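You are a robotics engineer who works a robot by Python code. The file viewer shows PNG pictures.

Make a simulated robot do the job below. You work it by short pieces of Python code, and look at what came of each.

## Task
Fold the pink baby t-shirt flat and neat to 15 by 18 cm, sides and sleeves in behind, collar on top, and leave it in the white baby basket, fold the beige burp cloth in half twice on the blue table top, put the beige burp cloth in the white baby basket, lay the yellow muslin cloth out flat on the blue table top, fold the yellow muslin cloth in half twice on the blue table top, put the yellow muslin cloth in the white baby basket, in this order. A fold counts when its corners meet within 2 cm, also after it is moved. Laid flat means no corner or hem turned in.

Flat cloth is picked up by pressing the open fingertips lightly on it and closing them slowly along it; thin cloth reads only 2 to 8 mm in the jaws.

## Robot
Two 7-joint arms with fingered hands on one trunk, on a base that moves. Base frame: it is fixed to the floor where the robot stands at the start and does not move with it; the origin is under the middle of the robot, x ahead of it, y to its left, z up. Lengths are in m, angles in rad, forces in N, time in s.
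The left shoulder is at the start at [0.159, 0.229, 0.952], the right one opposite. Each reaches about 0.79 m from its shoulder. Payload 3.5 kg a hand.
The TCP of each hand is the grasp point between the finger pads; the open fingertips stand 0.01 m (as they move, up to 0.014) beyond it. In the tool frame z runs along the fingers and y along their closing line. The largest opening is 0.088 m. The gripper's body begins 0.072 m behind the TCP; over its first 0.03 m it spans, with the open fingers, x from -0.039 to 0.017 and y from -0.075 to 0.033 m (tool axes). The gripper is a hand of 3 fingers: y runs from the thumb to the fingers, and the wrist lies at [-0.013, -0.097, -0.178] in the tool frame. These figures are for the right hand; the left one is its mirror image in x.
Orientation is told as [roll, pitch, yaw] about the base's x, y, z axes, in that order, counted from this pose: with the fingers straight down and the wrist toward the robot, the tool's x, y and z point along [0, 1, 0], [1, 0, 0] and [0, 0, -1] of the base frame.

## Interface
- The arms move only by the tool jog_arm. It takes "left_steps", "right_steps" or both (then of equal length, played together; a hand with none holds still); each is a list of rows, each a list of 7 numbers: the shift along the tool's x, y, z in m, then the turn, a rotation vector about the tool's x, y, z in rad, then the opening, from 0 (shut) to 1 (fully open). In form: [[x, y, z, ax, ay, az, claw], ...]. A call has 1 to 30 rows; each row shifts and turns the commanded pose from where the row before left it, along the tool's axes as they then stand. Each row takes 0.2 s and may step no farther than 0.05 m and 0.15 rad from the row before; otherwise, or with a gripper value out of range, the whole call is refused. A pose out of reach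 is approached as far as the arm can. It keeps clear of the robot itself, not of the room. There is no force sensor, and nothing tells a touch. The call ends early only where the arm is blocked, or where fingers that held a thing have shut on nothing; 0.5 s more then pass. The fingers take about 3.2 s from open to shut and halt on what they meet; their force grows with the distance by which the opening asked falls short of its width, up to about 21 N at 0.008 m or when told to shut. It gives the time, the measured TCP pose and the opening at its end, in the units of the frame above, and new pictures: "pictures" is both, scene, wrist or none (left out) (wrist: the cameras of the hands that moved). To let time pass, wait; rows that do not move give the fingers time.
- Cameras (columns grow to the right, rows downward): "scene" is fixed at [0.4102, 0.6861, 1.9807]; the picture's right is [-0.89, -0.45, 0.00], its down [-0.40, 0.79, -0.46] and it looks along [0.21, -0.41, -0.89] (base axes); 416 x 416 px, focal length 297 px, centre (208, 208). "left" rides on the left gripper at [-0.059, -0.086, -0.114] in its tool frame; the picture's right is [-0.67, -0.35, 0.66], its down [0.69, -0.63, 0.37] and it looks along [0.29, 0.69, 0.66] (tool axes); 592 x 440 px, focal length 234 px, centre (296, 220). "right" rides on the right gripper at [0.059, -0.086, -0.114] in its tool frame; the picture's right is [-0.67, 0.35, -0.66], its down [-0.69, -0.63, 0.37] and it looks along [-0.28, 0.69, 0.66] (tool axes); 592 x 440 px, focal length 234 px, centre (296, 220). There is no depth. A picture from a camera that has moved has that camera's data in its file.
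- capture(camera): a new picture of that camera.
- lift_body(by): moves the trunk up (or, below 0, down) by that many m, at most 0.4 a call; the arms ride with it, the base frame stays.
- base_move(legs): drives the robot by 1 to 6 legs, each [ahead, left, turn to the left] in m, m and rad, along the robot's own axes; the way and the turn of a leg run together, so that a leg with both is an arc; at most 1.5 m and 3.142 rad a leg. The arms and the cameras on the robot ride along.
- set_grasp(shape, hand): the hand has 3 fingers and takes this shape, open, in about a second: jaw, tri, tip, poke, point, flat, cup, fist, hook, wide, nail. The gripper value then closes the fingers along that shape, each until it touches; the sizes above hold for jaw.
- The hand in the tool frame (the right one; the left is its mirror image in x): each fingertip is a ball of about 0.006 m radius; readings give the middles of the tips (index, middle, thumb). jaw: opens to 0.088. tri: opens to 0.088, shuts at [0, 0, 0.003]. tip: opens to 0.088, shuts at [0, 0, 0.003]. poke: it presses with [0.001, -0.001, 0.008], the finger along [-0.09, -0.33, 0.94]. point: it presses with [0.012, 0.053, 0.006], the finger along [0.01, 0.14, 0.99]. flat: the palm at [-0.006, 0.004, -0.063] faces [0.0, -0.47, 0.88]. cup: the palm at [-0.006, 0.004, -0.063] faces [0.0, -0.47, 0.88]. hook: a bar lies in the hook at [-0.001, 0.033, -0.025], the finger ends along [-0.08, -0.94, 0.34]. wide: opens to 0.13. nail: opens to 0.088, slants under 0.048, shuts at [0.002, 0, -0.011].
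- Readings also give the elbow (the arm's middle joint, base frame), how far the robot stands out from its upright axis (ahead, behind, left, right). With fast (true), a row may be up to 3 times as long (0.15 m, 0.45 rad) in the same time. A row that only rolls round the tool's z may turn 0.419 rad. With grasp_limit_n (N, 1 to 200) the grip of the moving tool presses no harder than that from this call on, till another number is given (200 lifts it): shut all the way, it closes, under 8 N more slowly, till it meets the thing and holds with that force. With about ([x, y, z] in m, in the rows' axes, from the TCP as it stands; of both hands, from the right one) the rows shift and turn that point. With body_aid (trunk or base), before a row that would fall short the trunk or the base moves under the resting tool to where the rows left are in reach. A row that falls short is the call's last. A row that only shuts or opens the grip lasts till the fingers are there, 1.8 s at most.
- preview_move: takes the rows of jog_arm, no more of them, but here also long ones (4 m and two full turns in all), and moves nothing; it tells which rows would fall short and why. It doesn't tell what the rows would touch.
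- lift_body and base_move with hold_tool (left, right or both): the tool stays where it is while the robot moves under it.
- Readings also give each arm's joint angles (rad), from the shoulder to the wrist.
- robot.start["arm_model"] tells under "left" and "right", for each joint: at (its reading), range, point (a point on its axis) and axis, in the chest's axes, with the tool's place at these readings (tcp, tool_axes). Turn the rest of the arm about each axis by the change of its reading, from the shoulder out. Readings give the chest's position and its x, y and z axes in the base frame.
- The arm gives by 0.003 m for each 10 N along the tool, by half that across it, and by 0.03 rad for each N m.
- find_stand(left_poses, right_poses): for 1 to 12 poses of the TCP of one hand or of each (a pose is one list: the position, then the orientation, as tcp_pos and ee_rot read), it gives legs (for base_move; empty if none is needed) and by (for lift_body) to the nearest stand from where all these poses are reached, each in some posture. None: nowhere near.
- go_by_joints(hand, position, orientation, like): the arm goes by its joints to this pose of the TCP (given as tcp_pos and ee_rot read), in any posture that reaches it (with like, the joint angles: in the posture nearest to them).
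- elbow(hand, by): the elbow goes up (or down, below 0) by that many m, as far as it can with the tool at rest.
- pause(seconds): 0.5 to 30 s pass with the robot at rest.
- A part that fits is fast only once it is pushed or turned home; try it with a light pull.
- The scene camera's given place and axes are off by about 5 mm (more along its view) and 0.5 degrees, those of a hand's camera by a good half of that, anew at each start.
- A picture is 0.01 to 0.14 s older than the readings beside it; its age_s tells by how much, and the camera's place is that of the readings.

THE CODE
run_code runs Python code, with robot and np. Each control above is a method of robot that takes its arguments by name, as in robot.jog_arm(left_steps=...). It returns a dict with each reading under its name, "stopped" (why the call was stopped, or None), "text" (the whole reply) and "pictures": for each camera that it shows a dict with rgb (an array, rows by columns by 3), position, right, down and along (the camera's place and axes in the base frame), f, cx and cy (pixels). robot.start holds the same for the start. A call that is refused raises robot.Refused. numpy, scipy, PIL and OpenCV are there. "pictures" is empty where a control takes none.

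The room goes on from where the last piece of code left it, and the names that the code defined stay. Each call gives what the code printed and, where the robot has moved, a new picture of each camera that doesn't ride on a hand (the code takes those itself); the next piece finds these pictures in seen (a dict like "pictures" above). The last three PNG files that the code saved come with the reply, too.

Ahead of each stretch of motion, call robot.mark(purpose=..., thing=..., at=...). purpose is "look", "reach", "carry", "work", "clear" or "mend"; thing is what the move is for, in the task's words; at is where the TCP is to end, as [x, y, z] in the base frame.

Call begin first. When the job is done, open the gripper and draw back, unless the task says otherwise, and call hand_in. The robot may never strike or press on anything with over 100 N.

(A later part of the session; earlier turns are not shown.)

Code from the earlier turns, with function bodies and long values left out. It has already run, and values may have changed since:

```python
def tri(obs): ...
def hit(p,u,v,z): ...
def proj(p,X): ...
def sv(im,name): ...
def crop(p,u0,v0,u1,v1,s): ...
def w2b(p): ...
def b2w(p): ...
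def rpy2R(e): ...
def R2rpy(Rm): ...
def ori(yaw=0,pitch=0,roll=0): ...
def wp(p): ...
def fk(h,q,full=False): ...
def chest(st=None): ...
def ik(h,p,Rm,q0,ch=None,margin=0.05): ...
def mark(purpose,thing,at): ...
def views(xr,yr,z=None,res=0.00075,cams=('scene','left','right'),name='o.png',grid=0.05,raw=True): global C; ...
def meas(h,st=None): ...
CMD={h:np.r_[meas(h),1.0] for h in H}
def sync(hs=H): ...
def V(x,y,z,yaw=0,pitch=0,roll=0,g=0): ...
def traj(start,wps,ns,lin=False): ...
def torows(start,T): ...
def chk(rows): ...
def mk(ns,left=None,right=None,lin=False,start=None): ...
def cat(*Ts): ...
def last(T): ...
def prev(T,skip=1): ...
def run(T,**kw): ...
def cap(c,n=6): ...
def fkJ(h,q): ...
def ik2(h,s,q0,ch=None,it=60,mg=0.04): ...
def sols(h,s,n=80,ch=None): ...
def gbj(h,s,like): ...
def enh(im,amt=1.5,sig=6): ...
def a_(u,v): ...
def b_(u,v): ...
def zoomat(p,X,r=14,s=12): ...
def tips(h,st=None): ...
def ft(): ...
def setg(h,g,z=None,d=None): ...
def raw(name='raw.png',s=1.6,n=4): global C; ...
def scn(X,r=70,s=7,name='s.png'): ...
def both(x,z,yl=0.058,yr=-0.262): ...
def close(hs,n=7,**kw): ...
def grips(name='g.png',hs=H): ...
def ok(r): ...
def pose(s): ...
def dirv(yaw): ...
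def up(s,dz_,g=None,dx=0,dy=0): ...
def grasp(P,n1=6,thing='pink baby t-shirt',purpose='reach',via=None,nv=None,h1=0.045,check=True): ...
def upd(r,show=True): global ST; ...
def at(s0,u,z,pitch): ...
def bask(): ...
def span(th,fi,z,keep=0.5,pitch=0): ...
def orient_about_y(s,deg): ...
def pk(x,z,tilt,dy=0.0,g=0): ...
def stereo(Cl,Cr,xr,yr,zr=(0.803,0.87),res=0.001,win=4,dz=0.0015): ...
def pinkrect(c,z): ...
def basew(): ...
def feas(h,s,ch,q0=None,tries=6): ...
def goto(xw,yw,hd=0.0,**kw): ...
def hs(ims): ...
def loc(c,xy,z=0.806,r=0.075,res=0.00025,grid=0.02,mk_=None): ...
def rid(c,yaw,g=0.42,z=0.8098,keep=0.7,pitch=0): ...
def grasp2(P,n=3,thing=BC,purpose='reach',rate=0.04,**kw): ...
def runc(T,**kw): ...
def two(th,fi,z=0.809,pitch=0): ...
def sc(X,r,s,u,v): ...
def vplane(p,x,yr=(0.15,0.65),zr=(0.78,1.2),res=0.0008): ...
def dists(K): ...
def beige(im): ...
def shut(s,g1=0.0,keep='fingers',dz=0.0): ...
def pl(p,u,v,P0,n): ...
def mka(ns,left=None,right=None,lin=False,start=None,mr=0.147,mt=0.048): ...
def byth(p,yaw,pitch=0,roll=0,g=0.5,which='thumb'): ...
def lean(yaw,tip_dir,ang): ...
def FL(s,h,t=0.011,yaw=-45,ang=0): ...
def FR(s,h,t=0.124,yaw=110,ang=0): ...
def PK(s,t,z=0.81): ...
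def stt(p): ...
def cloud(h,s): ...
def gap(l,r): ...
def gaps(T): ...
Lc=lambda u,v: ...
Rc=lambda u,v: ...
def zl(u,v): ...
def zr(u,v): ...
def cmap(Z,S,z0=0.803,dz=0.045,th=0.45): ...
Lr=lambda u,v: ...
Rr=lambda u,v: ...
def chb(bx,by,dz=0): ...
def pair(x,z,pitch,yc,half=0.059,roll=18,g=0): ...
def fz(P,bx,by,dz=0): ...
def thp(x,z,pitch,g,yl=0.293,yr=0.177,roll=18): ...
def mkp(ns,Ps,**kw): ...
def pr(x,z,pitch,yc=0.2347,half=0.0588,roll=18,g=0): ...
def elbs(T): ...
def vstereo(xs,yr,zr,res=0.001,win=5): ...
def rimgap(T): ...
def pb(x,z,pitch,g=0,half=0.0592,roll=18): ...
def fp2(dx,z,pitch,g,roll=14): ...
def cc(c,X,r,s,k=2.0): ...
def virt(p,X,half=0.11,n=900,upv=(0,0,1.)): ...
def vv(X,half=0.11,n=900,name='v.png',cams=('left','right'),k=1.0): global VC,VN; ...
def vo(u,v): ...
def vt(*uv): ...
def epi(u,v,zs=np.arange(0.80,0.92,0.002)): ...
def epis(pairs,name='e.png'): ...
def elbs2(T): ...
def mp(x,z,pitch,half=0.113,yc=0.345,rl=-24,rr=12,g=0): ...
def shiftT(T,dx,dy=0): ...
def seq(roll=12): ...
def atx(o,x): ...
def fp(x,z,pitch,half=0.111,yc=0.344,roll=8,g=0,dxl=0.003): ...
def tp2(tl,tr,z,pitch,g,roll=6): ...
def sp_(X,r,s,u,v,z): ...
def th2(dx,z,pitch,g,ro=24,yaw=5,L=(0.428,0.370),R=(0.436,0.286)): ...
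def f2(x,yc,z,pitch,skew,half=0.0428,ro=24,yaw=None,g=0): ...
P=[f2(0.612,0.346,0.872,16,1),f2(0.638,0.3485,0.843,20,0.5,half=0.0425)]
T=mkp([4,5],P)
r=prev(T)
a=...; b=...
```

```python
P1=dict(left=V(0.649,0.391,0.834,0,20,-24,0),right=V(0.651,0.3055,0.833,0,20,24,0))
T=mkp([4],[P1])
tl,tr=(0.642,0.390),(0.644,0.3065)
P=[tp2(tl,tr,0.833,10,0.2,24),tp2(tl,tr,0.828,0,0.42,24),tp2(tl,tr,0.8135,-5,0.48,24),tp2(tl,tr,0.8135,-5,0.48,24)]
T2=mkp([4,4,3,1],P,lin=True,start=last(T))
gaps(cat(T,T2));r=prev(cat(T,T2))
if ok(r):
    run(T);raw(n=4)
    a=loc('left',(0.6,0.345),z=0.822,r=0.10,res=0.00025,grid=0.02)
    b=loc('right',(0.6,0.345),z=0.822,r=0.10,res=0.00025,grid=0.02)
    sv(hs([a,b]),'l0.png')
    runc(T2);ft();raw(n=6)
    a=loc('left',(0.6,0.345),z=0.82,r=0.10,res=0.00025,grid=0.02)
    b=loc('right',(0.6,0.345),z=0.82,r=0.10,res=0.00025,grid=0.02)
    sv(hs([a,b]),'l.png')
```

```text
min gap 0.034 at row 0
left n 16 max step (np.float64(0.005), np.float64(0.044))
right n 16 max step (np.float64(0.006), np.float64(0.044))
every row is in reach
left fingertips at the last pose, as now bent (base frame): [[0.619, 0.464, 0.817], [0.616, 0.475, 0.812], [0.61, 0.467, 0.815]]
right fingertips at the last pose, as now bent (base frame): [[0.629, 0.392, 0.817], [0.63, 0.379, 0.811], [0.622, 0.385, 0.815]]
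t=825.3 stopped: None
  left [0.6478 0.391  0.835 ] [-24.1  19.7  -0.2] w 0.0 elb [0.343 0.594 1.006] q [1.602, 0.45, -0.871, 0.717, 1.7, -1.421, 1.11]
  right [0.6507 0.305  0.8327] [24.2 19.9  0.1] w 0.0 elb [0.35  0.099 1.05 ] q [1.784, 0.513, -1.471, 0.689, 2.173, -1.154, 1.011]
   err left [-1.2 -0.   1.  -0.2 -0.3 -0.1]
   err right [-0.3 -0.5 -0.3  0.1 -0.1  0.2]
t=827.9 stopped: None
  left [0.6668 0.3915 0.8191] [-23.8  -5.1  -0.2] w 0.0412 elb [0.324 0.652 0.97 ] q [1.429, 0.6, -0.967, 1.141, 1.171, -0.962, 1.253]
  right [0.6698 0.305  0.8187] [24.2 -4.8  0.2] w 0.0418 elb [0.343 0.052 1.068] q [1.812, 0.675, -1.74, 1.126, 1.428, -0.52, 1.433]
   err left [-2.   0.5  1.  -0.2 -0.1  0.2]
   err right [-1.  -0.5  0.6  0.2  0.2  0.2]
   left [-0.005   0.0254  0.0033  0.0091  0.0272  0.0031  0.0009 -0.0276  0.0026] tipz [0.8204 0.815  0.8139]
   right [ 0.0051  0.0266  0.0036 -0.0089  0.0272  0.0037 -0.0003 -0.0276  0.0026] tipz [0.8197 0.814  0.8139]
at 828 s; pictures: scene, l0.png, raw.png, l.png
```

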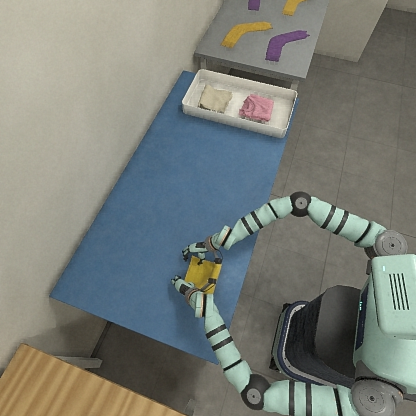

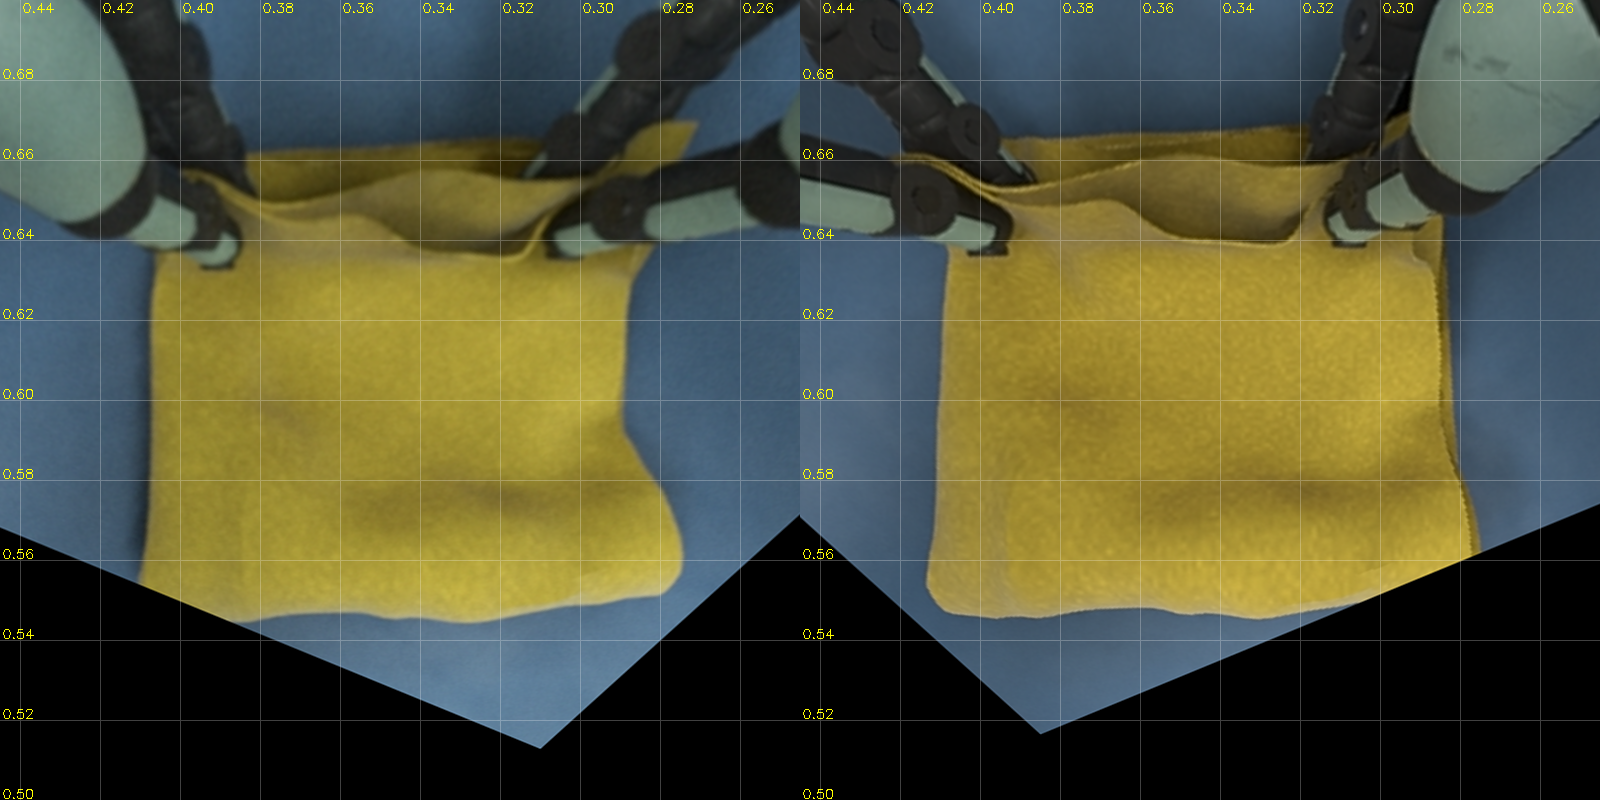

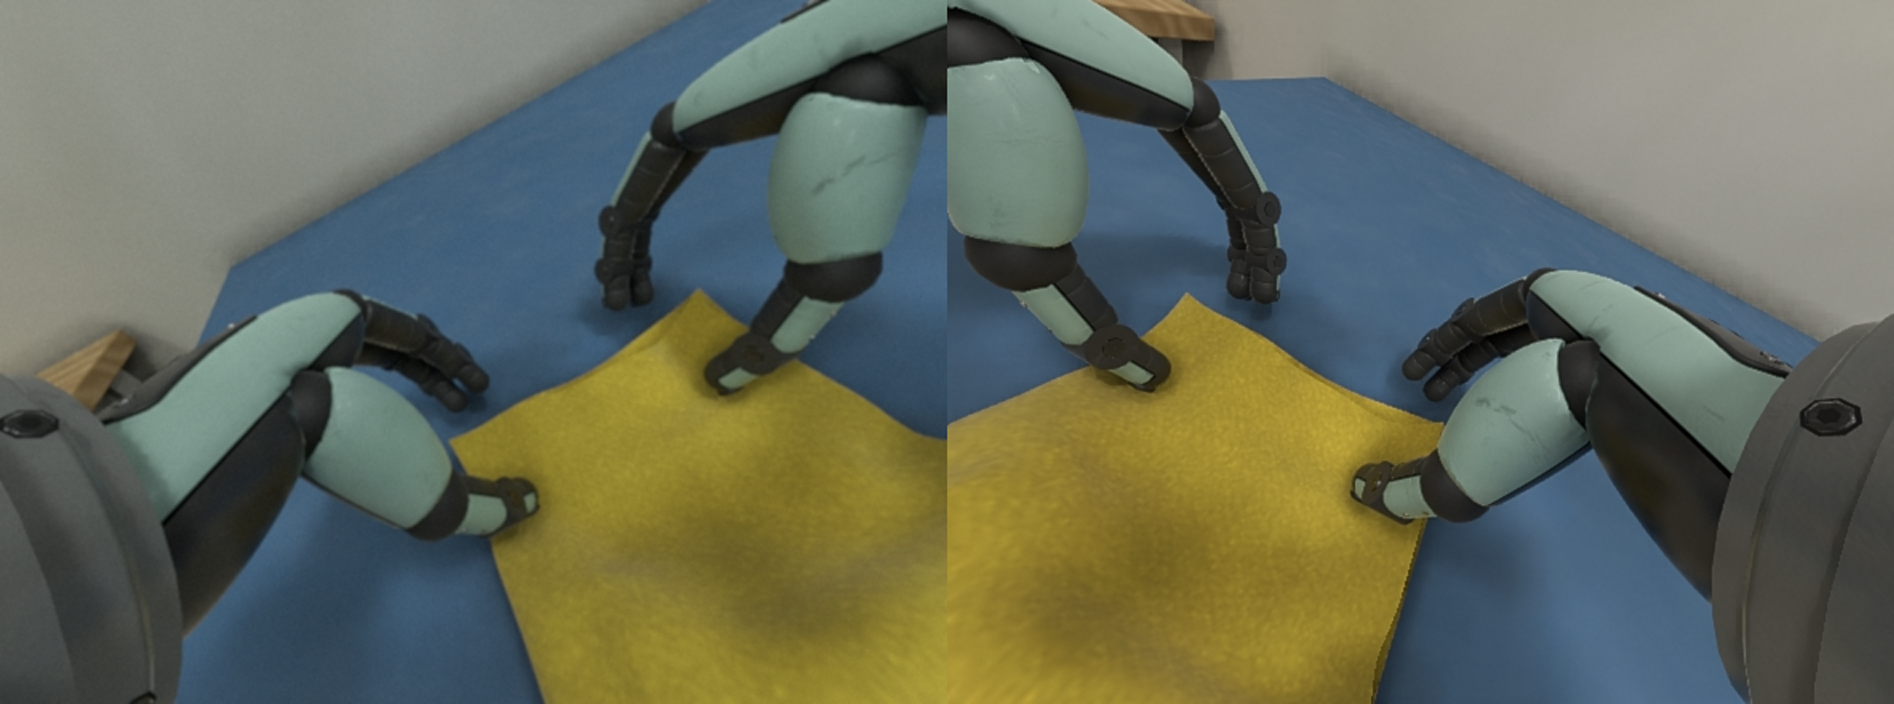

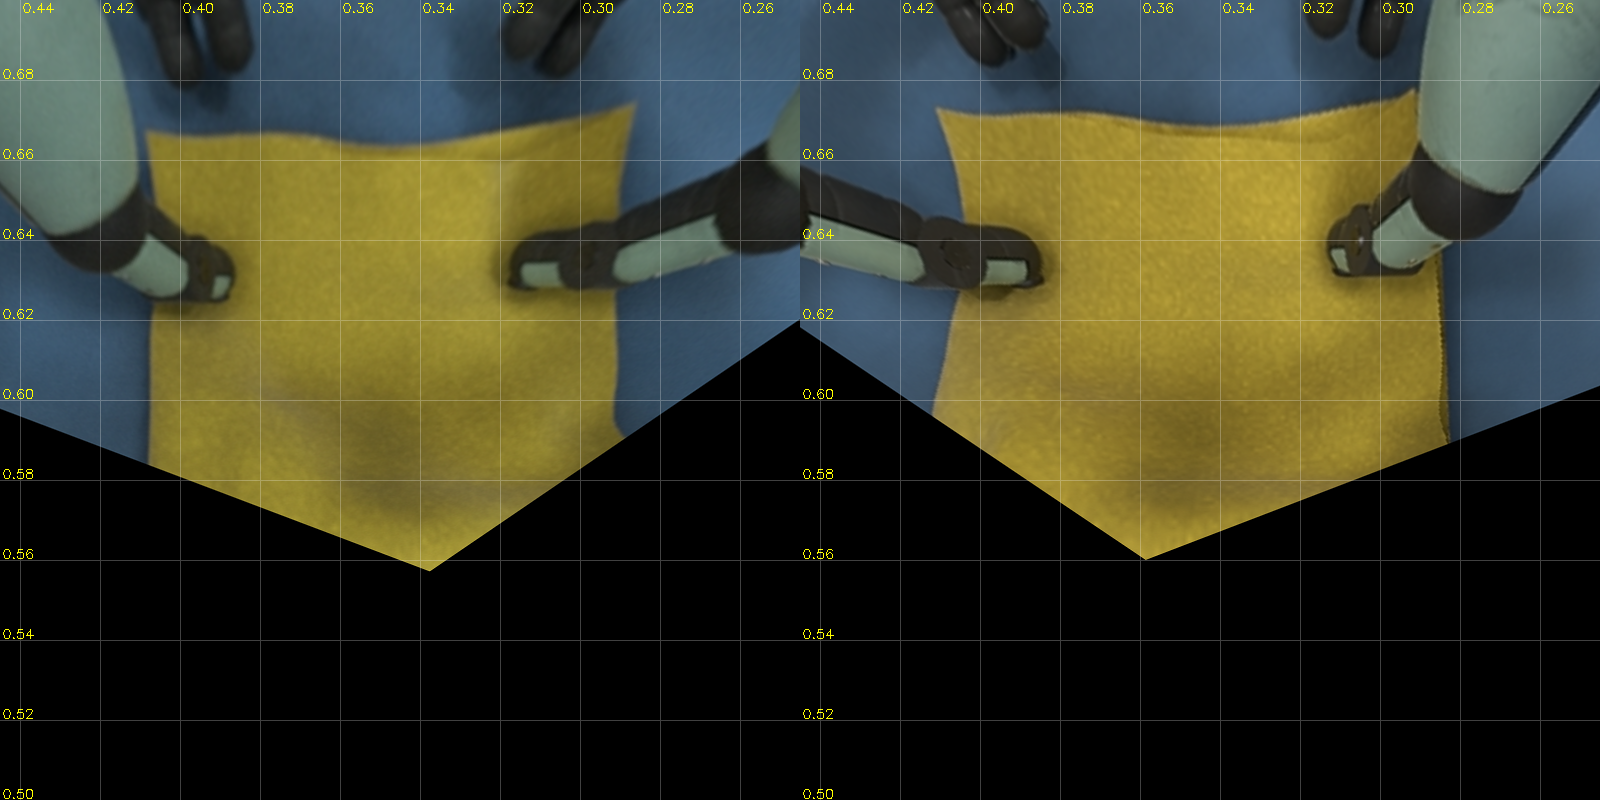

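```python
A=dict(left=up(CMD['left'],0.03,dy=0.004),right=up(CMD['right'],0.03,dy=-0.004))
B=dict(left=V(0.60,0.50,0.875,-10,-20,-24,0.55),right=V(0.645,0.262,0.868,52,-22,12,0.7))
T=mkp([3,8],[A,B]);gaps(T);elbs2(T);r=prev(T)
if ok(r):
    mark('clear','yellow muslin cloth',B['right'][:3]);run(T);upd(robot.pause(seconds=1.5));raw(n=8)
    vv(np.array([0.62,0.345,0.815]),half=0.09,n=900);scn([0.61,0.345,0.803],r=35,s=12)
```

```text
min gap 0.036 at row 0
{'left': ([0.33, 0.65, 0.97], 0.0003, [1.17, 1.07, -0.83, 1.68, 1.16, -0.71, 1.04]), 'right': ([0.32, 0.0, 1.0], 0.0003, [1.47, 0.76, -1.0, 0.97, 2.36, -0.91, -0.49])}
left n 13 max step (np.float64(0.019), np.float64(0.047))
right n 13 max step (np.float64(0.014), np.float64(0.138))
every row is in reach
left fingertips at the last pose, as now bent (base frame): [[0.557, 0.562, 0.884], [0.561, 0.575, 0.878], [0.507, 0.571, 0.864]]
right fingertips at the last pose, as now bent (base frame): [[0.616, 0.363, 0.877], [0.628, 0.357, 0.874], [0.594, 0.317, 0.856]]
t=831.4 stopped: None
  left [0.5981 0.4995 0.8759] [-24.1 -20.  -10.1] w 0.0468 elb [0.246 0.792 0.976] q [1.152, 1.073, -0.801, 1.707, 1.159, -0.73, 1.054]
  right [0.6435 0.2613 0.8688] [ 12.1 -22.3  52.1] w 0.0588 elb [ 0.319 -0.005  0.997] q [1.452, 0.777, -0.976, 1.016, 2.334, -0.908, -0.468]
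   err left [-1.9 -0.5  0.9 -0.1  0.  -0.1]
   err right [-1.5 -0.7  0.8  0.1 -0.3  0.1]
t=832.9 stopped: None
  left [0.5981 0.4994 0.876 ] [-24.1 -20.  -10.1] w 0.0468 elb [0.246 0.792 0.976] q [1.152, 1.073, -0.801, 1.707, 1.159, -0.73, 1.054]
  right [0.6436 0.2613 0.8688] [ 12.1 -22.3  52.1] w 0.0588 elb [ 0.319 -0.005  0.997] q [1.452, 0.777, -0.977, 1.018, 2.332, -0.908, -0.466]
at 833 s; pictures: scene, raw.png, v.png, s.png
```

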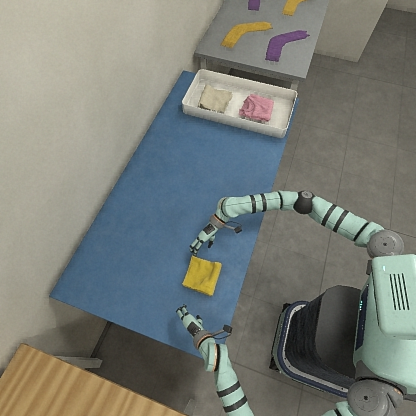

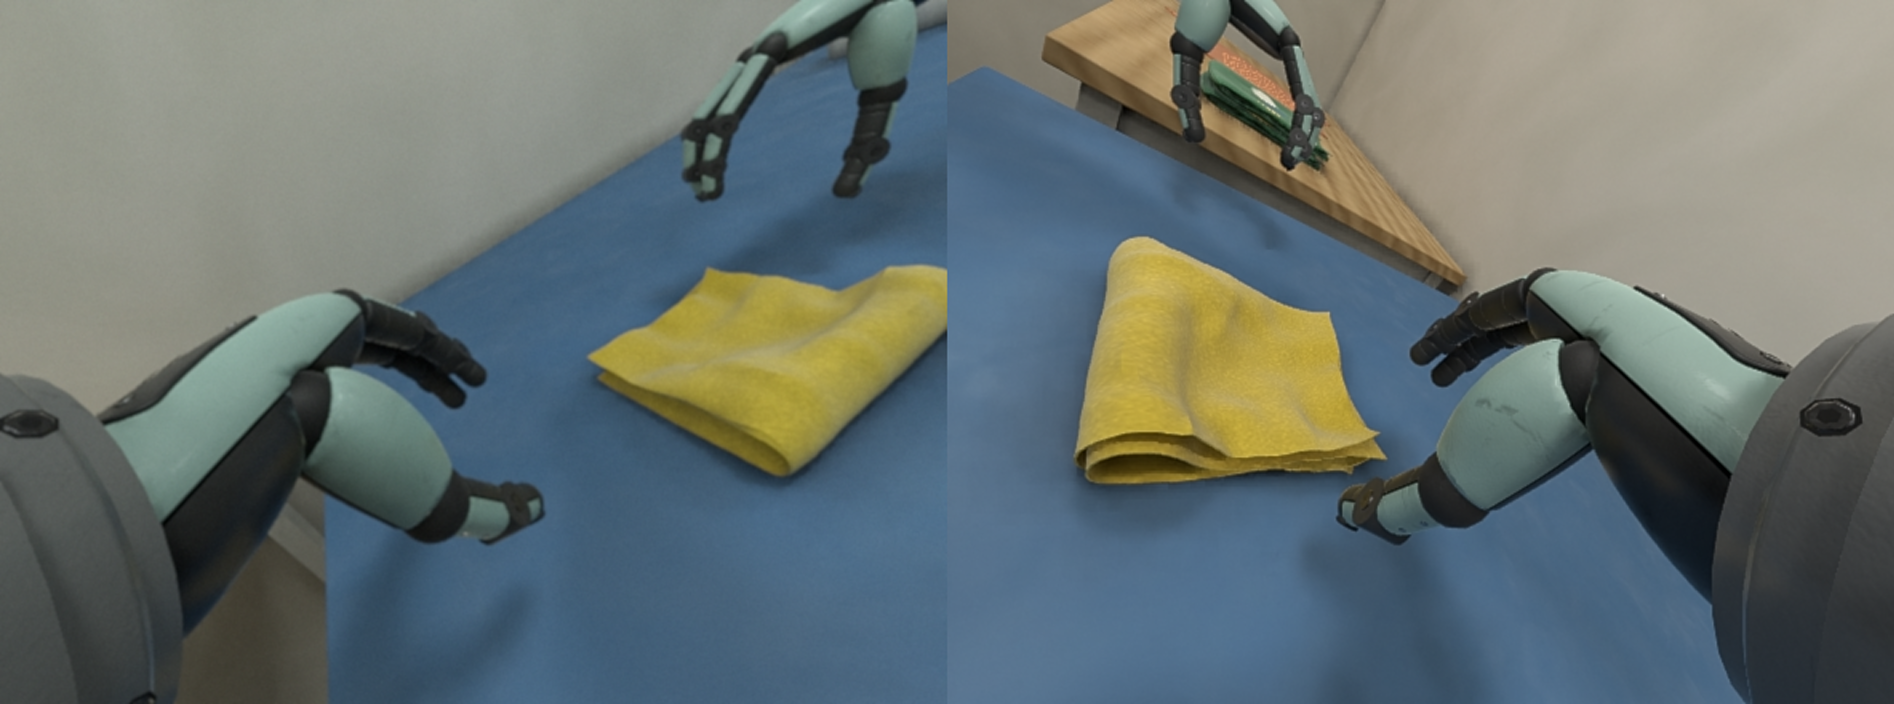

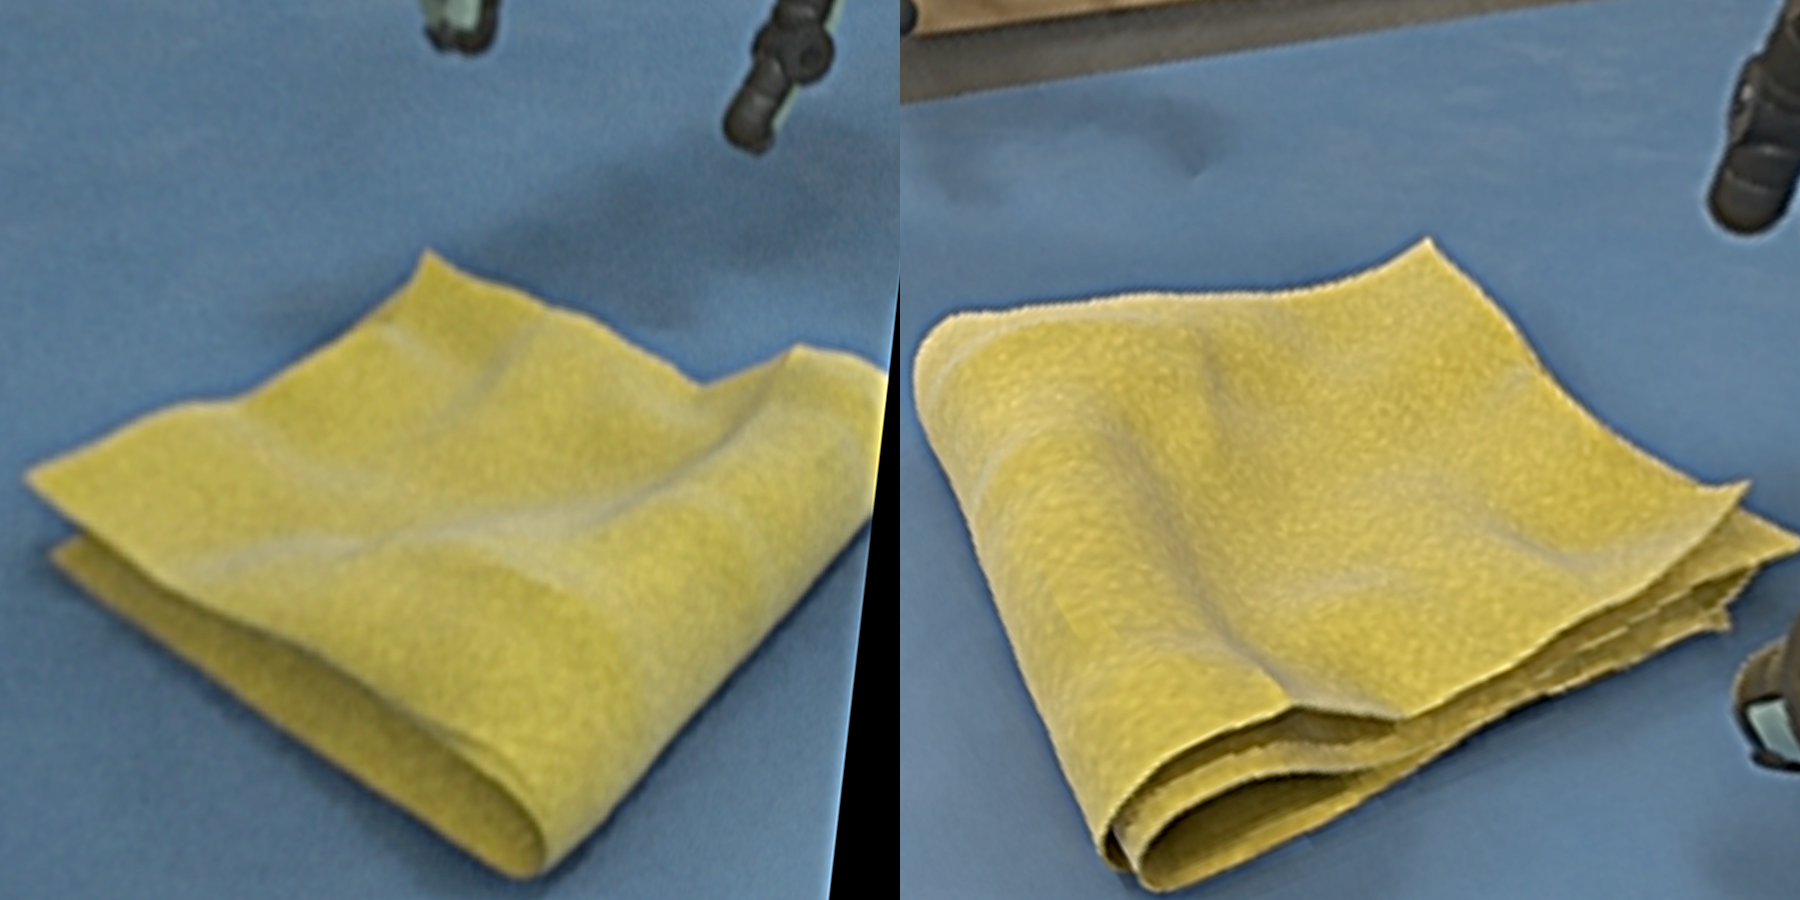

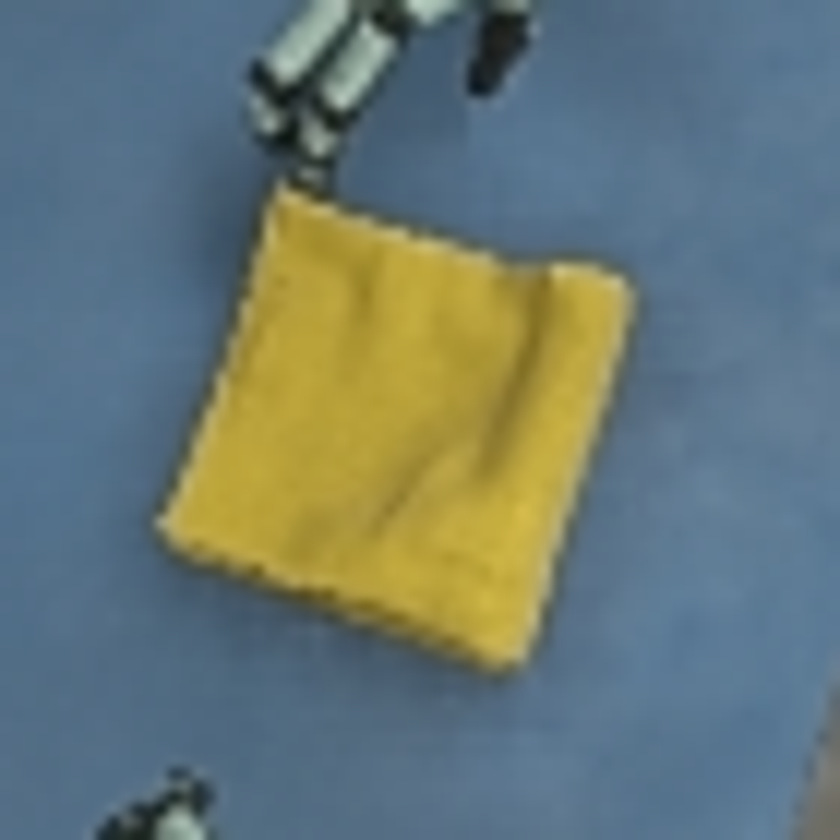

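```python
print('top corner',tri([Lr(708,267),Rr(1380,431)]))
t=tri([Lr(587,358),Rr(1329,312)]);print('top crease end',t)
print('low crease end',hit(*Lr(596,378),0.810),hit(*Lr(596,378),0.814))
vv(np.array([0.667,0.288,0.815]),half=0.03,n=900,cams=('right',),name='v.png')
for z in (0.806,0.812,0.818,0.824): print(z,[hit(*Rr(*uv),z).round(4) for uv in [(1387,459),(1368,461),(1352,472)]])
```

```text
top corner (array([0.6724, 0.2934, 0.8248]), [0.0015, 0.0015])
top crease end (array([0.6725, 0.4092, 0.8197]), [0.0017, 0.0017])
low crease end [0.6591 0.4145 0.81  ] [0.6544 0.417  0.814 ]
0.806 [array([0.6916, 0.2899, 0.806 ]), array([0.6765, 0.2879, 0.806 ]), array([0.6631, 0.2804, 0.806 ])]
0.812 [array([0.6853, 0.2854, 0.812 ]), array([0.6709, 0.2835, 0.812 ]), array([0.658 , 0.2764, 0.812 ])]
0.818 [array([0.6791, 0.281 , 0.818 ]), array([0.6652, 0.2792, 0.818 ]), array([0.6529, 0.2724, 0.818 ])]
0.824 [array([0.6728, 0.2766, 0.824 ]), array([0.6596, 0.2748, 0.824 ]), array([0.6478, 0.2683, 0.824 ])]
at 833 s; pictures: v.png
```

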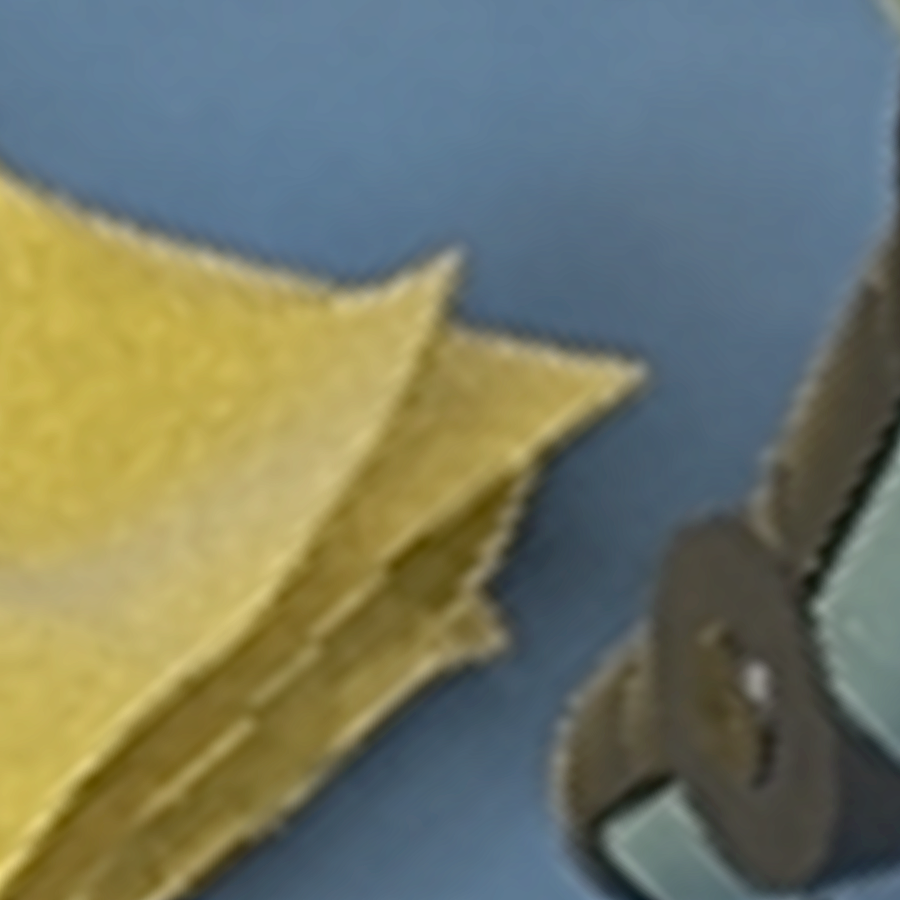

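```python
def tf(tx,tz,fx,fz,y,yaw=0,roll=0):
    d=np.hypot(fx-tx,fz-tz);pit=np.degrees(np.arctan2(tz-fz,fx-tx));g=max(0,(d/2-0.006)/0.044)
    return byth([tx,y,tz],yaw,pit,roll,g)
a1=tf(0.648,0.8165,0.708,0.8092,0.299);a2=tf(0.648,0.8165,0.683,0.8088,0.299);a3=tf(0.649,0.818,0.675,0.8098,0.299)
print(a1,a2,a3)
T1=mka([8,3],right=[up(a1,0.025),a1]);T2=mka([4,3],right=[a2,a3],lin=True,start=last(T1))
T=cat(T1,T2);gaps(T);r=prev(T)
if ok(r):
    mark('mend','yellow muslin cloth',a3[:3]);runc(T);ft();raw(n=8)
    vv(np.array([0.66,0.298,0.818]),half=0.045,n=900)
```

```text
[0.6783 0.299  0.8153 0.     6.9369 0.     0.5505] [ 0.666   0.299   0.8151  0.     12.4074  0.      0.2709] [ 0.6628  0.299   0.8163  0.     17.5045  0.      0.1734]
min gap 0.118 at row 14
right n 22 max step (np.float64(0.011), np.float64(0.135))
every row is in reach
right fingertips at the last pose, as now bent (base frame): [[0.654, 0.388, 0.803], [0.655, 0.373, 0.803], [0.585, 0.373, 0.826]]
t=837.9 stopped: None
  left [0.5984 0.5004 0.876 ] [-24.1 -20.  -10. ] w 0.0468 elb [0.246 0.792 0.976] q [1.154, 1.075, -0.801, 1.709, 1.161, -0.731, 1.054]
  right [0.6634 0.2992 0.8153] [ 0.2 14.4  0.3] w 0.013 elb [0.331 0.21  1.034] q [1.84, 0.136, -1.571, 0.124, 2.065, -1.304, 0.761]
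   err right [ 0.7  0.2 -1.   0.3 -3.1  0.2]
   left [-0.0052  0.0296  0.0026  0.0086  0.0301  0.0044 -0.0004 -0.0305  0.0038] tipz [0.8859 0.8792 0.8625]
   right [ 0.0042  0.0084  0.0026 -0.0094  0.0114  0.0014  0.0014 -0.0028 -0.0007] tipz [0.8107 0.8111 0.8167]
at 839 s; pictures: scene, raw.png, v.png
```

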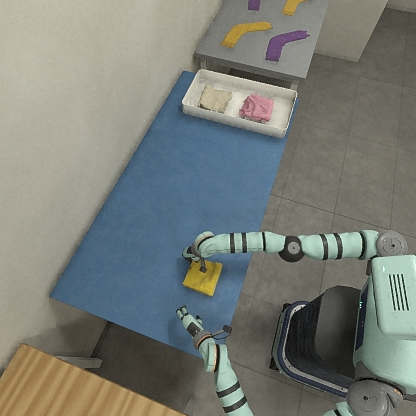

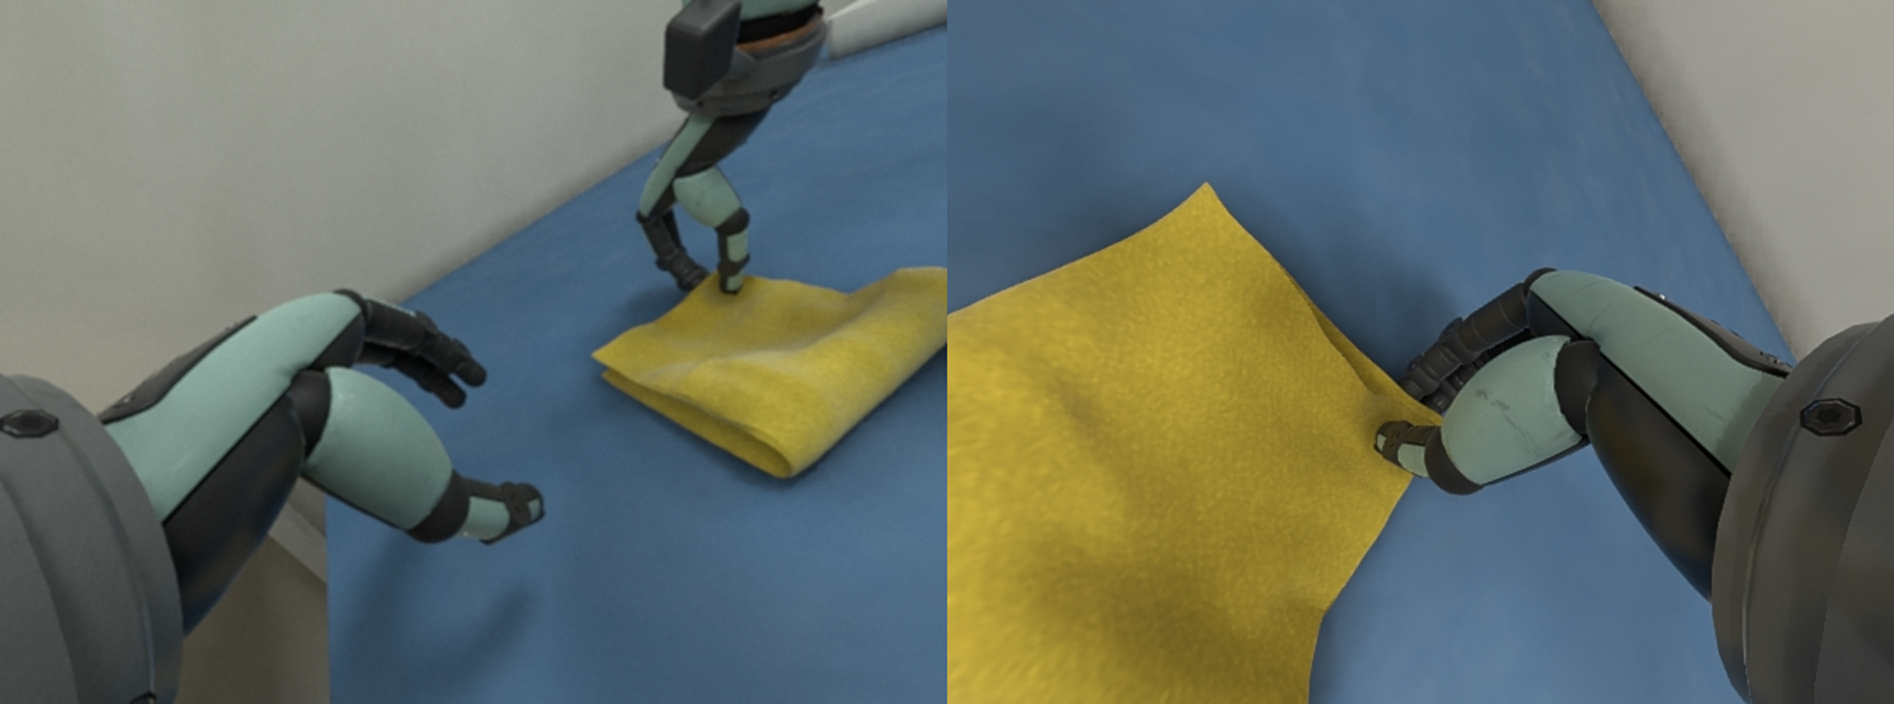

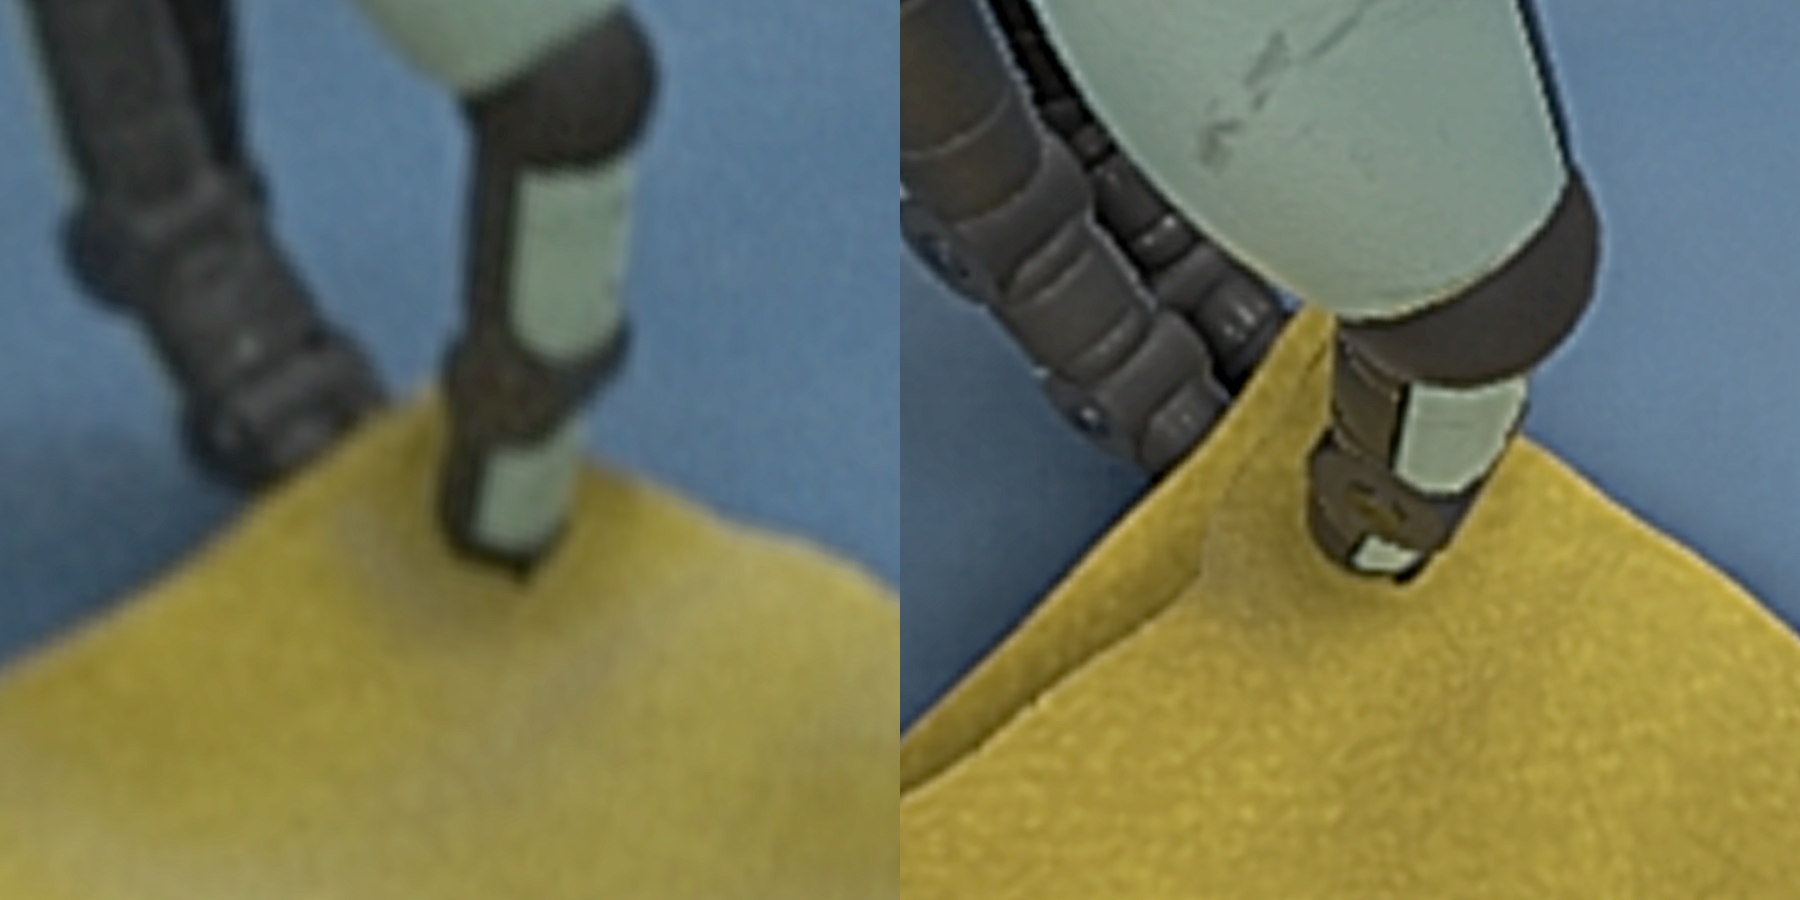

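```python
b1=V(0.6615,0.299,0.8235,0,14.5,0,0.15);b2=V(0.657,0.299,0.829,0,15,0,0.0);b3=V(0.655,0.299,0.835,0,15,0,0.0)
T=mka([3,4,1,2],right=[b1,b2,b2,b3],lin=True);r=prev(T)
if ok(r):
    mark('mend','yellow muslin cloth',b3[:3]);runc(T);ft();raw(n=8)
    vv(np.array([0.655,0.33,0.818]),half=0.075,n=900)
```

```text
right n 10 max step (np.float64(0.003), np.float64(0.017))
every row is in reach
right fingertips at the last pose, as now bent (base frame): [[0.618, 0.381, 0.829], [0.623, 0.367, 0.828], [0.602, 0.374, 0.834]]
t=841.7 stopped: None
  left [0.5985 0.5003 0.8759] [-24.1 -20.  -10.1] w 0.0468 elb [0.246 0.792 0.976] q [1.152, 1.075, -0.801, 1.707, 1.161, -0.73, 1.054]
  right [0.6523 0.2972 0.8329] [ 0.3 11.7  0.2] w 0.0 elb [0.348 0.131 1.078] q [1.911, 0.431, -1.709, 0.737, 1.972, -1.203, 1.1]
   err right [-2.7 -1.8 -2.1  0.2 -3.3  0.3]
   left [-0.0052  0.0296  0.0026  0.0086  0.0301  0.0044 -0.0004 -0.0305  0.0038] tipz [0.8858 0.8791 0.8624]
   right [ 0.0058  0.0023  0.0037 -0.0078  0.0017  0.0046  0.0006 -0.0047  0.0045] tipz [0.8288 0.828  0.8294]
at 842 s; pictures: scene, raw.png, v.png
```

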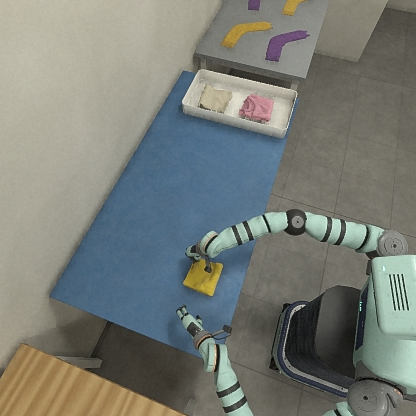

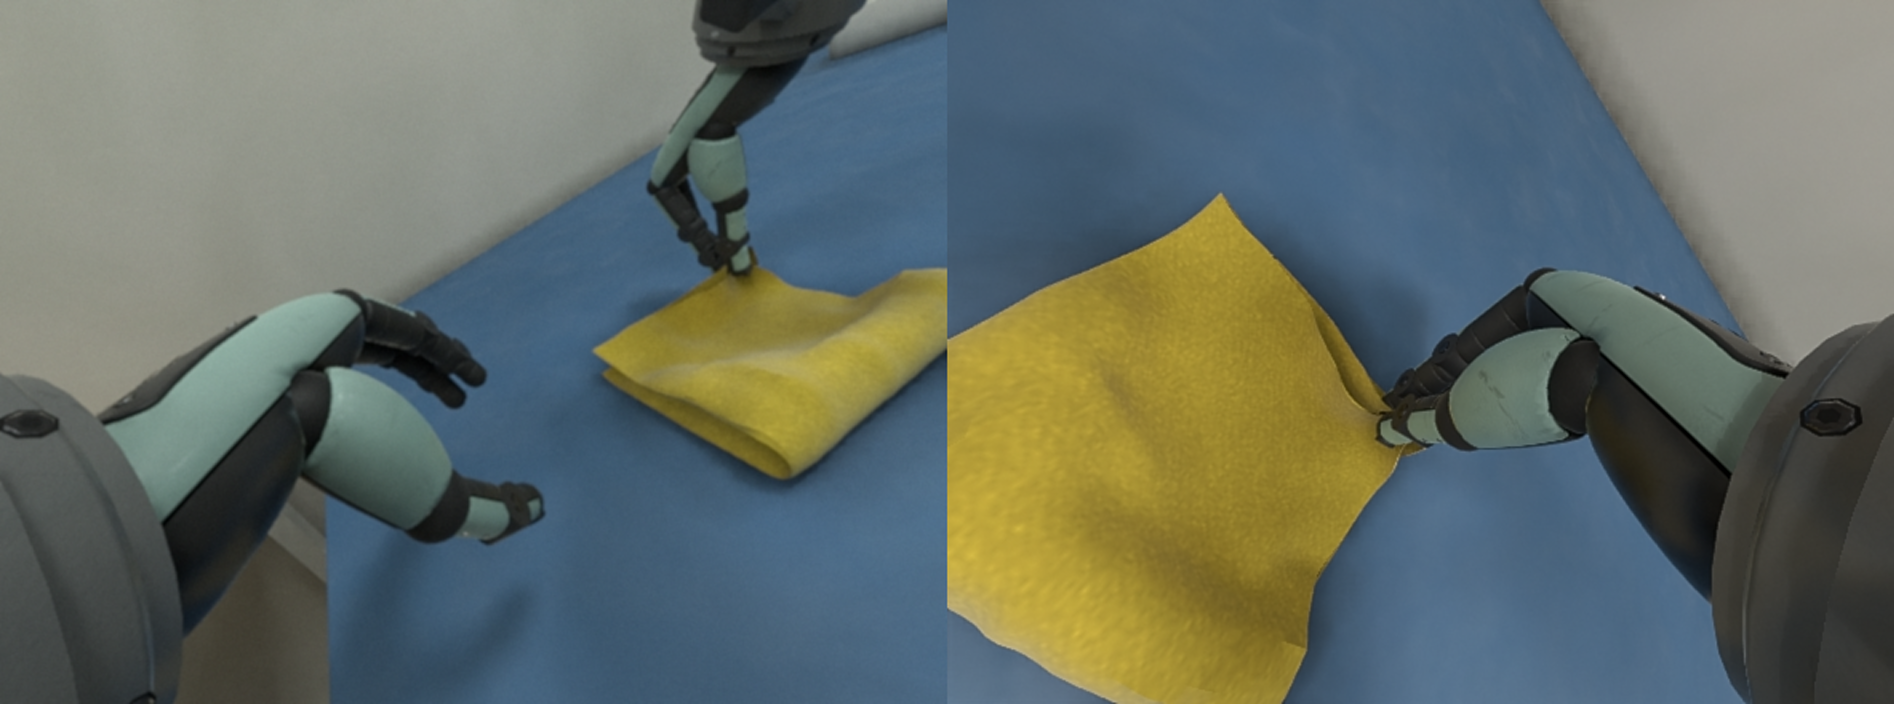

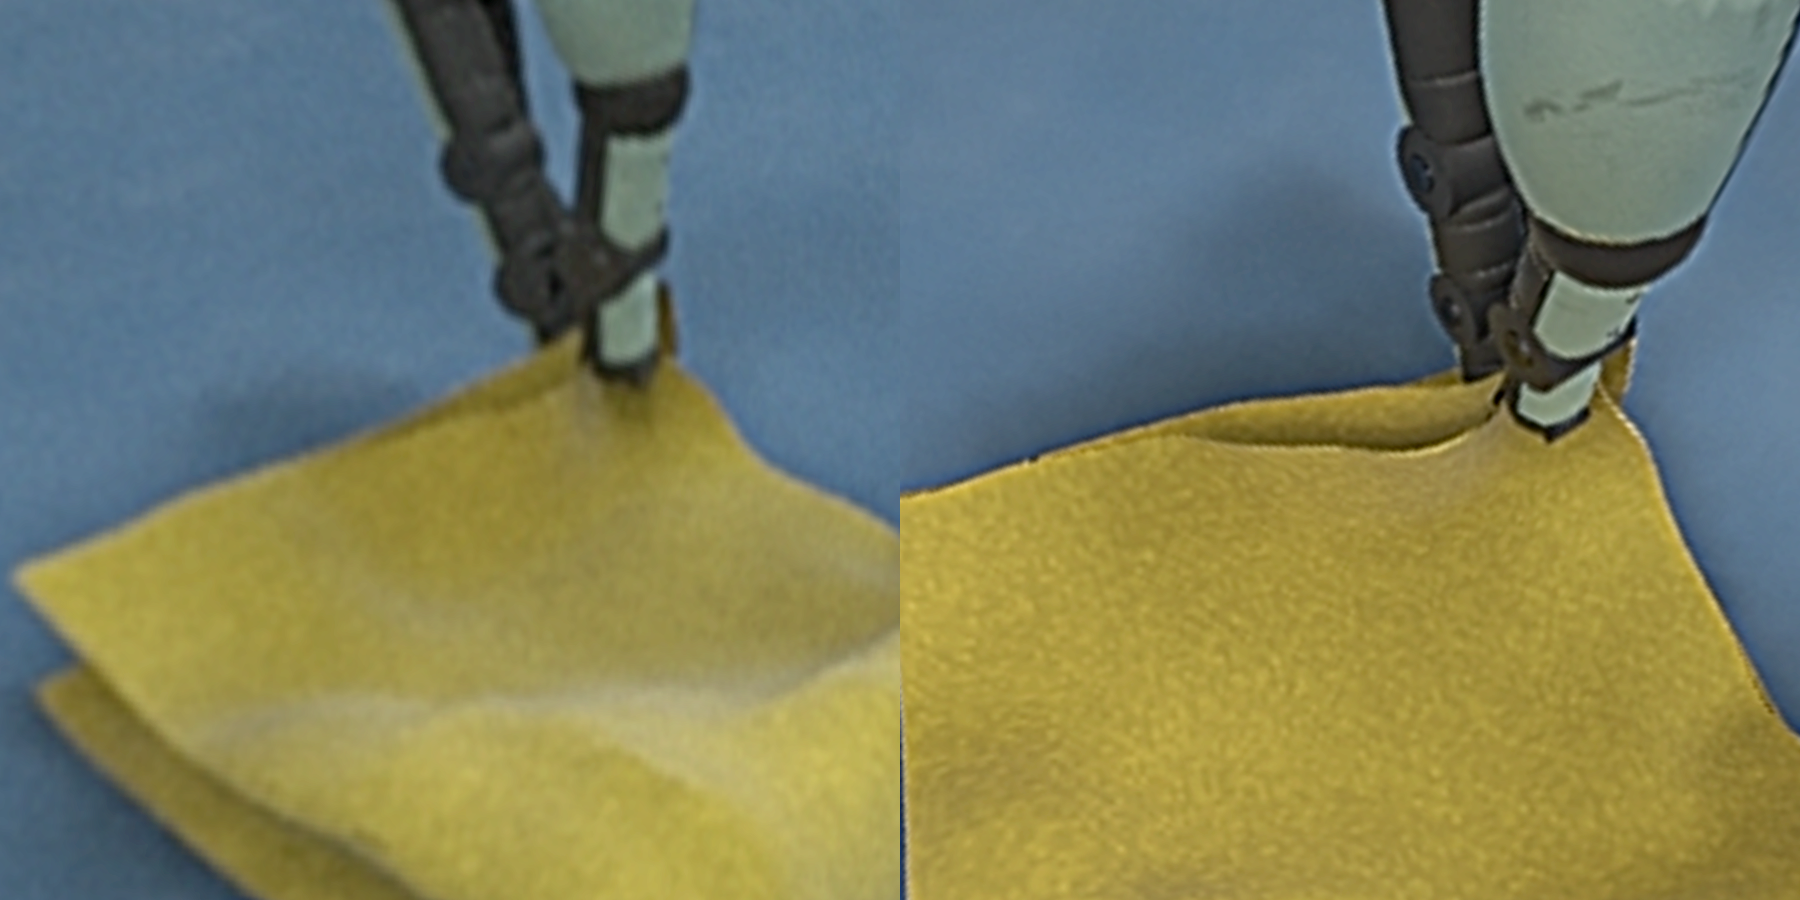

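```python
sync(['right']);print(CMD['right'])
c1=V(0.645,0.297,0.848,0,14,0,0);c2=V(0.629,0.297,0.856,0,15,0,0)
T=mka([3,3],right=[c1,c2]);r=prev(T)
if ok(r):
    mark('mend','yellow muslin cloth',c2[:3]);runc(T);ft();raw(n=8)
    vv(np.array([0.645,0.34,0.82]),half=0.085,n=900)
```

```text
[ 0.6523  0.2972  0.8329  0.1693 11.6883  0.2865  0.    ]
right n 6 max step (np.float64(0.008), np.float64(0.018))
every row is in reach
right fingertips at the last pose, as now bent (base frame): [[0.588, 0.378, 0.852], [0.59, 0.364, 0.852], [0.583, 0.372, 0.853]]
t=843.4 stopped: None
  left [0.5985 0.5003 0.8759] [-24.1 -20.  -10. ] w 0.0468 elb [0.246 0.792 0.976] q [1.152, 1.075, -0.801, 1.707, 1.161, -0.73, 1.052]
  right [0.6285 0.2965 0.8561] [ 0.  15.1 -0.1] w 0.0 elb [0.347 0.114 1.099] q [1.96, 0.506, -1.693, 0.878, 2.026, -1.304, 1.185]
   err right [-0.5 -0.5  0.1 -0.1  0.1  0. ]
   left [-0.0052  0.0296  0.0026  0.0086  0.0301  0.0044 -0.0004 -0.0305  0.0038] tipz [0.8858 0.8791 0.8624]
   right [ 0.0056  0.0029  0.0044 -0.0078  0.0017  0.0046  0.0006 -0.0047  0.0045] tipz [0.8511 0.8512 0.853 ]
at 843 s; pictures: scene, raw.png, v.png
```

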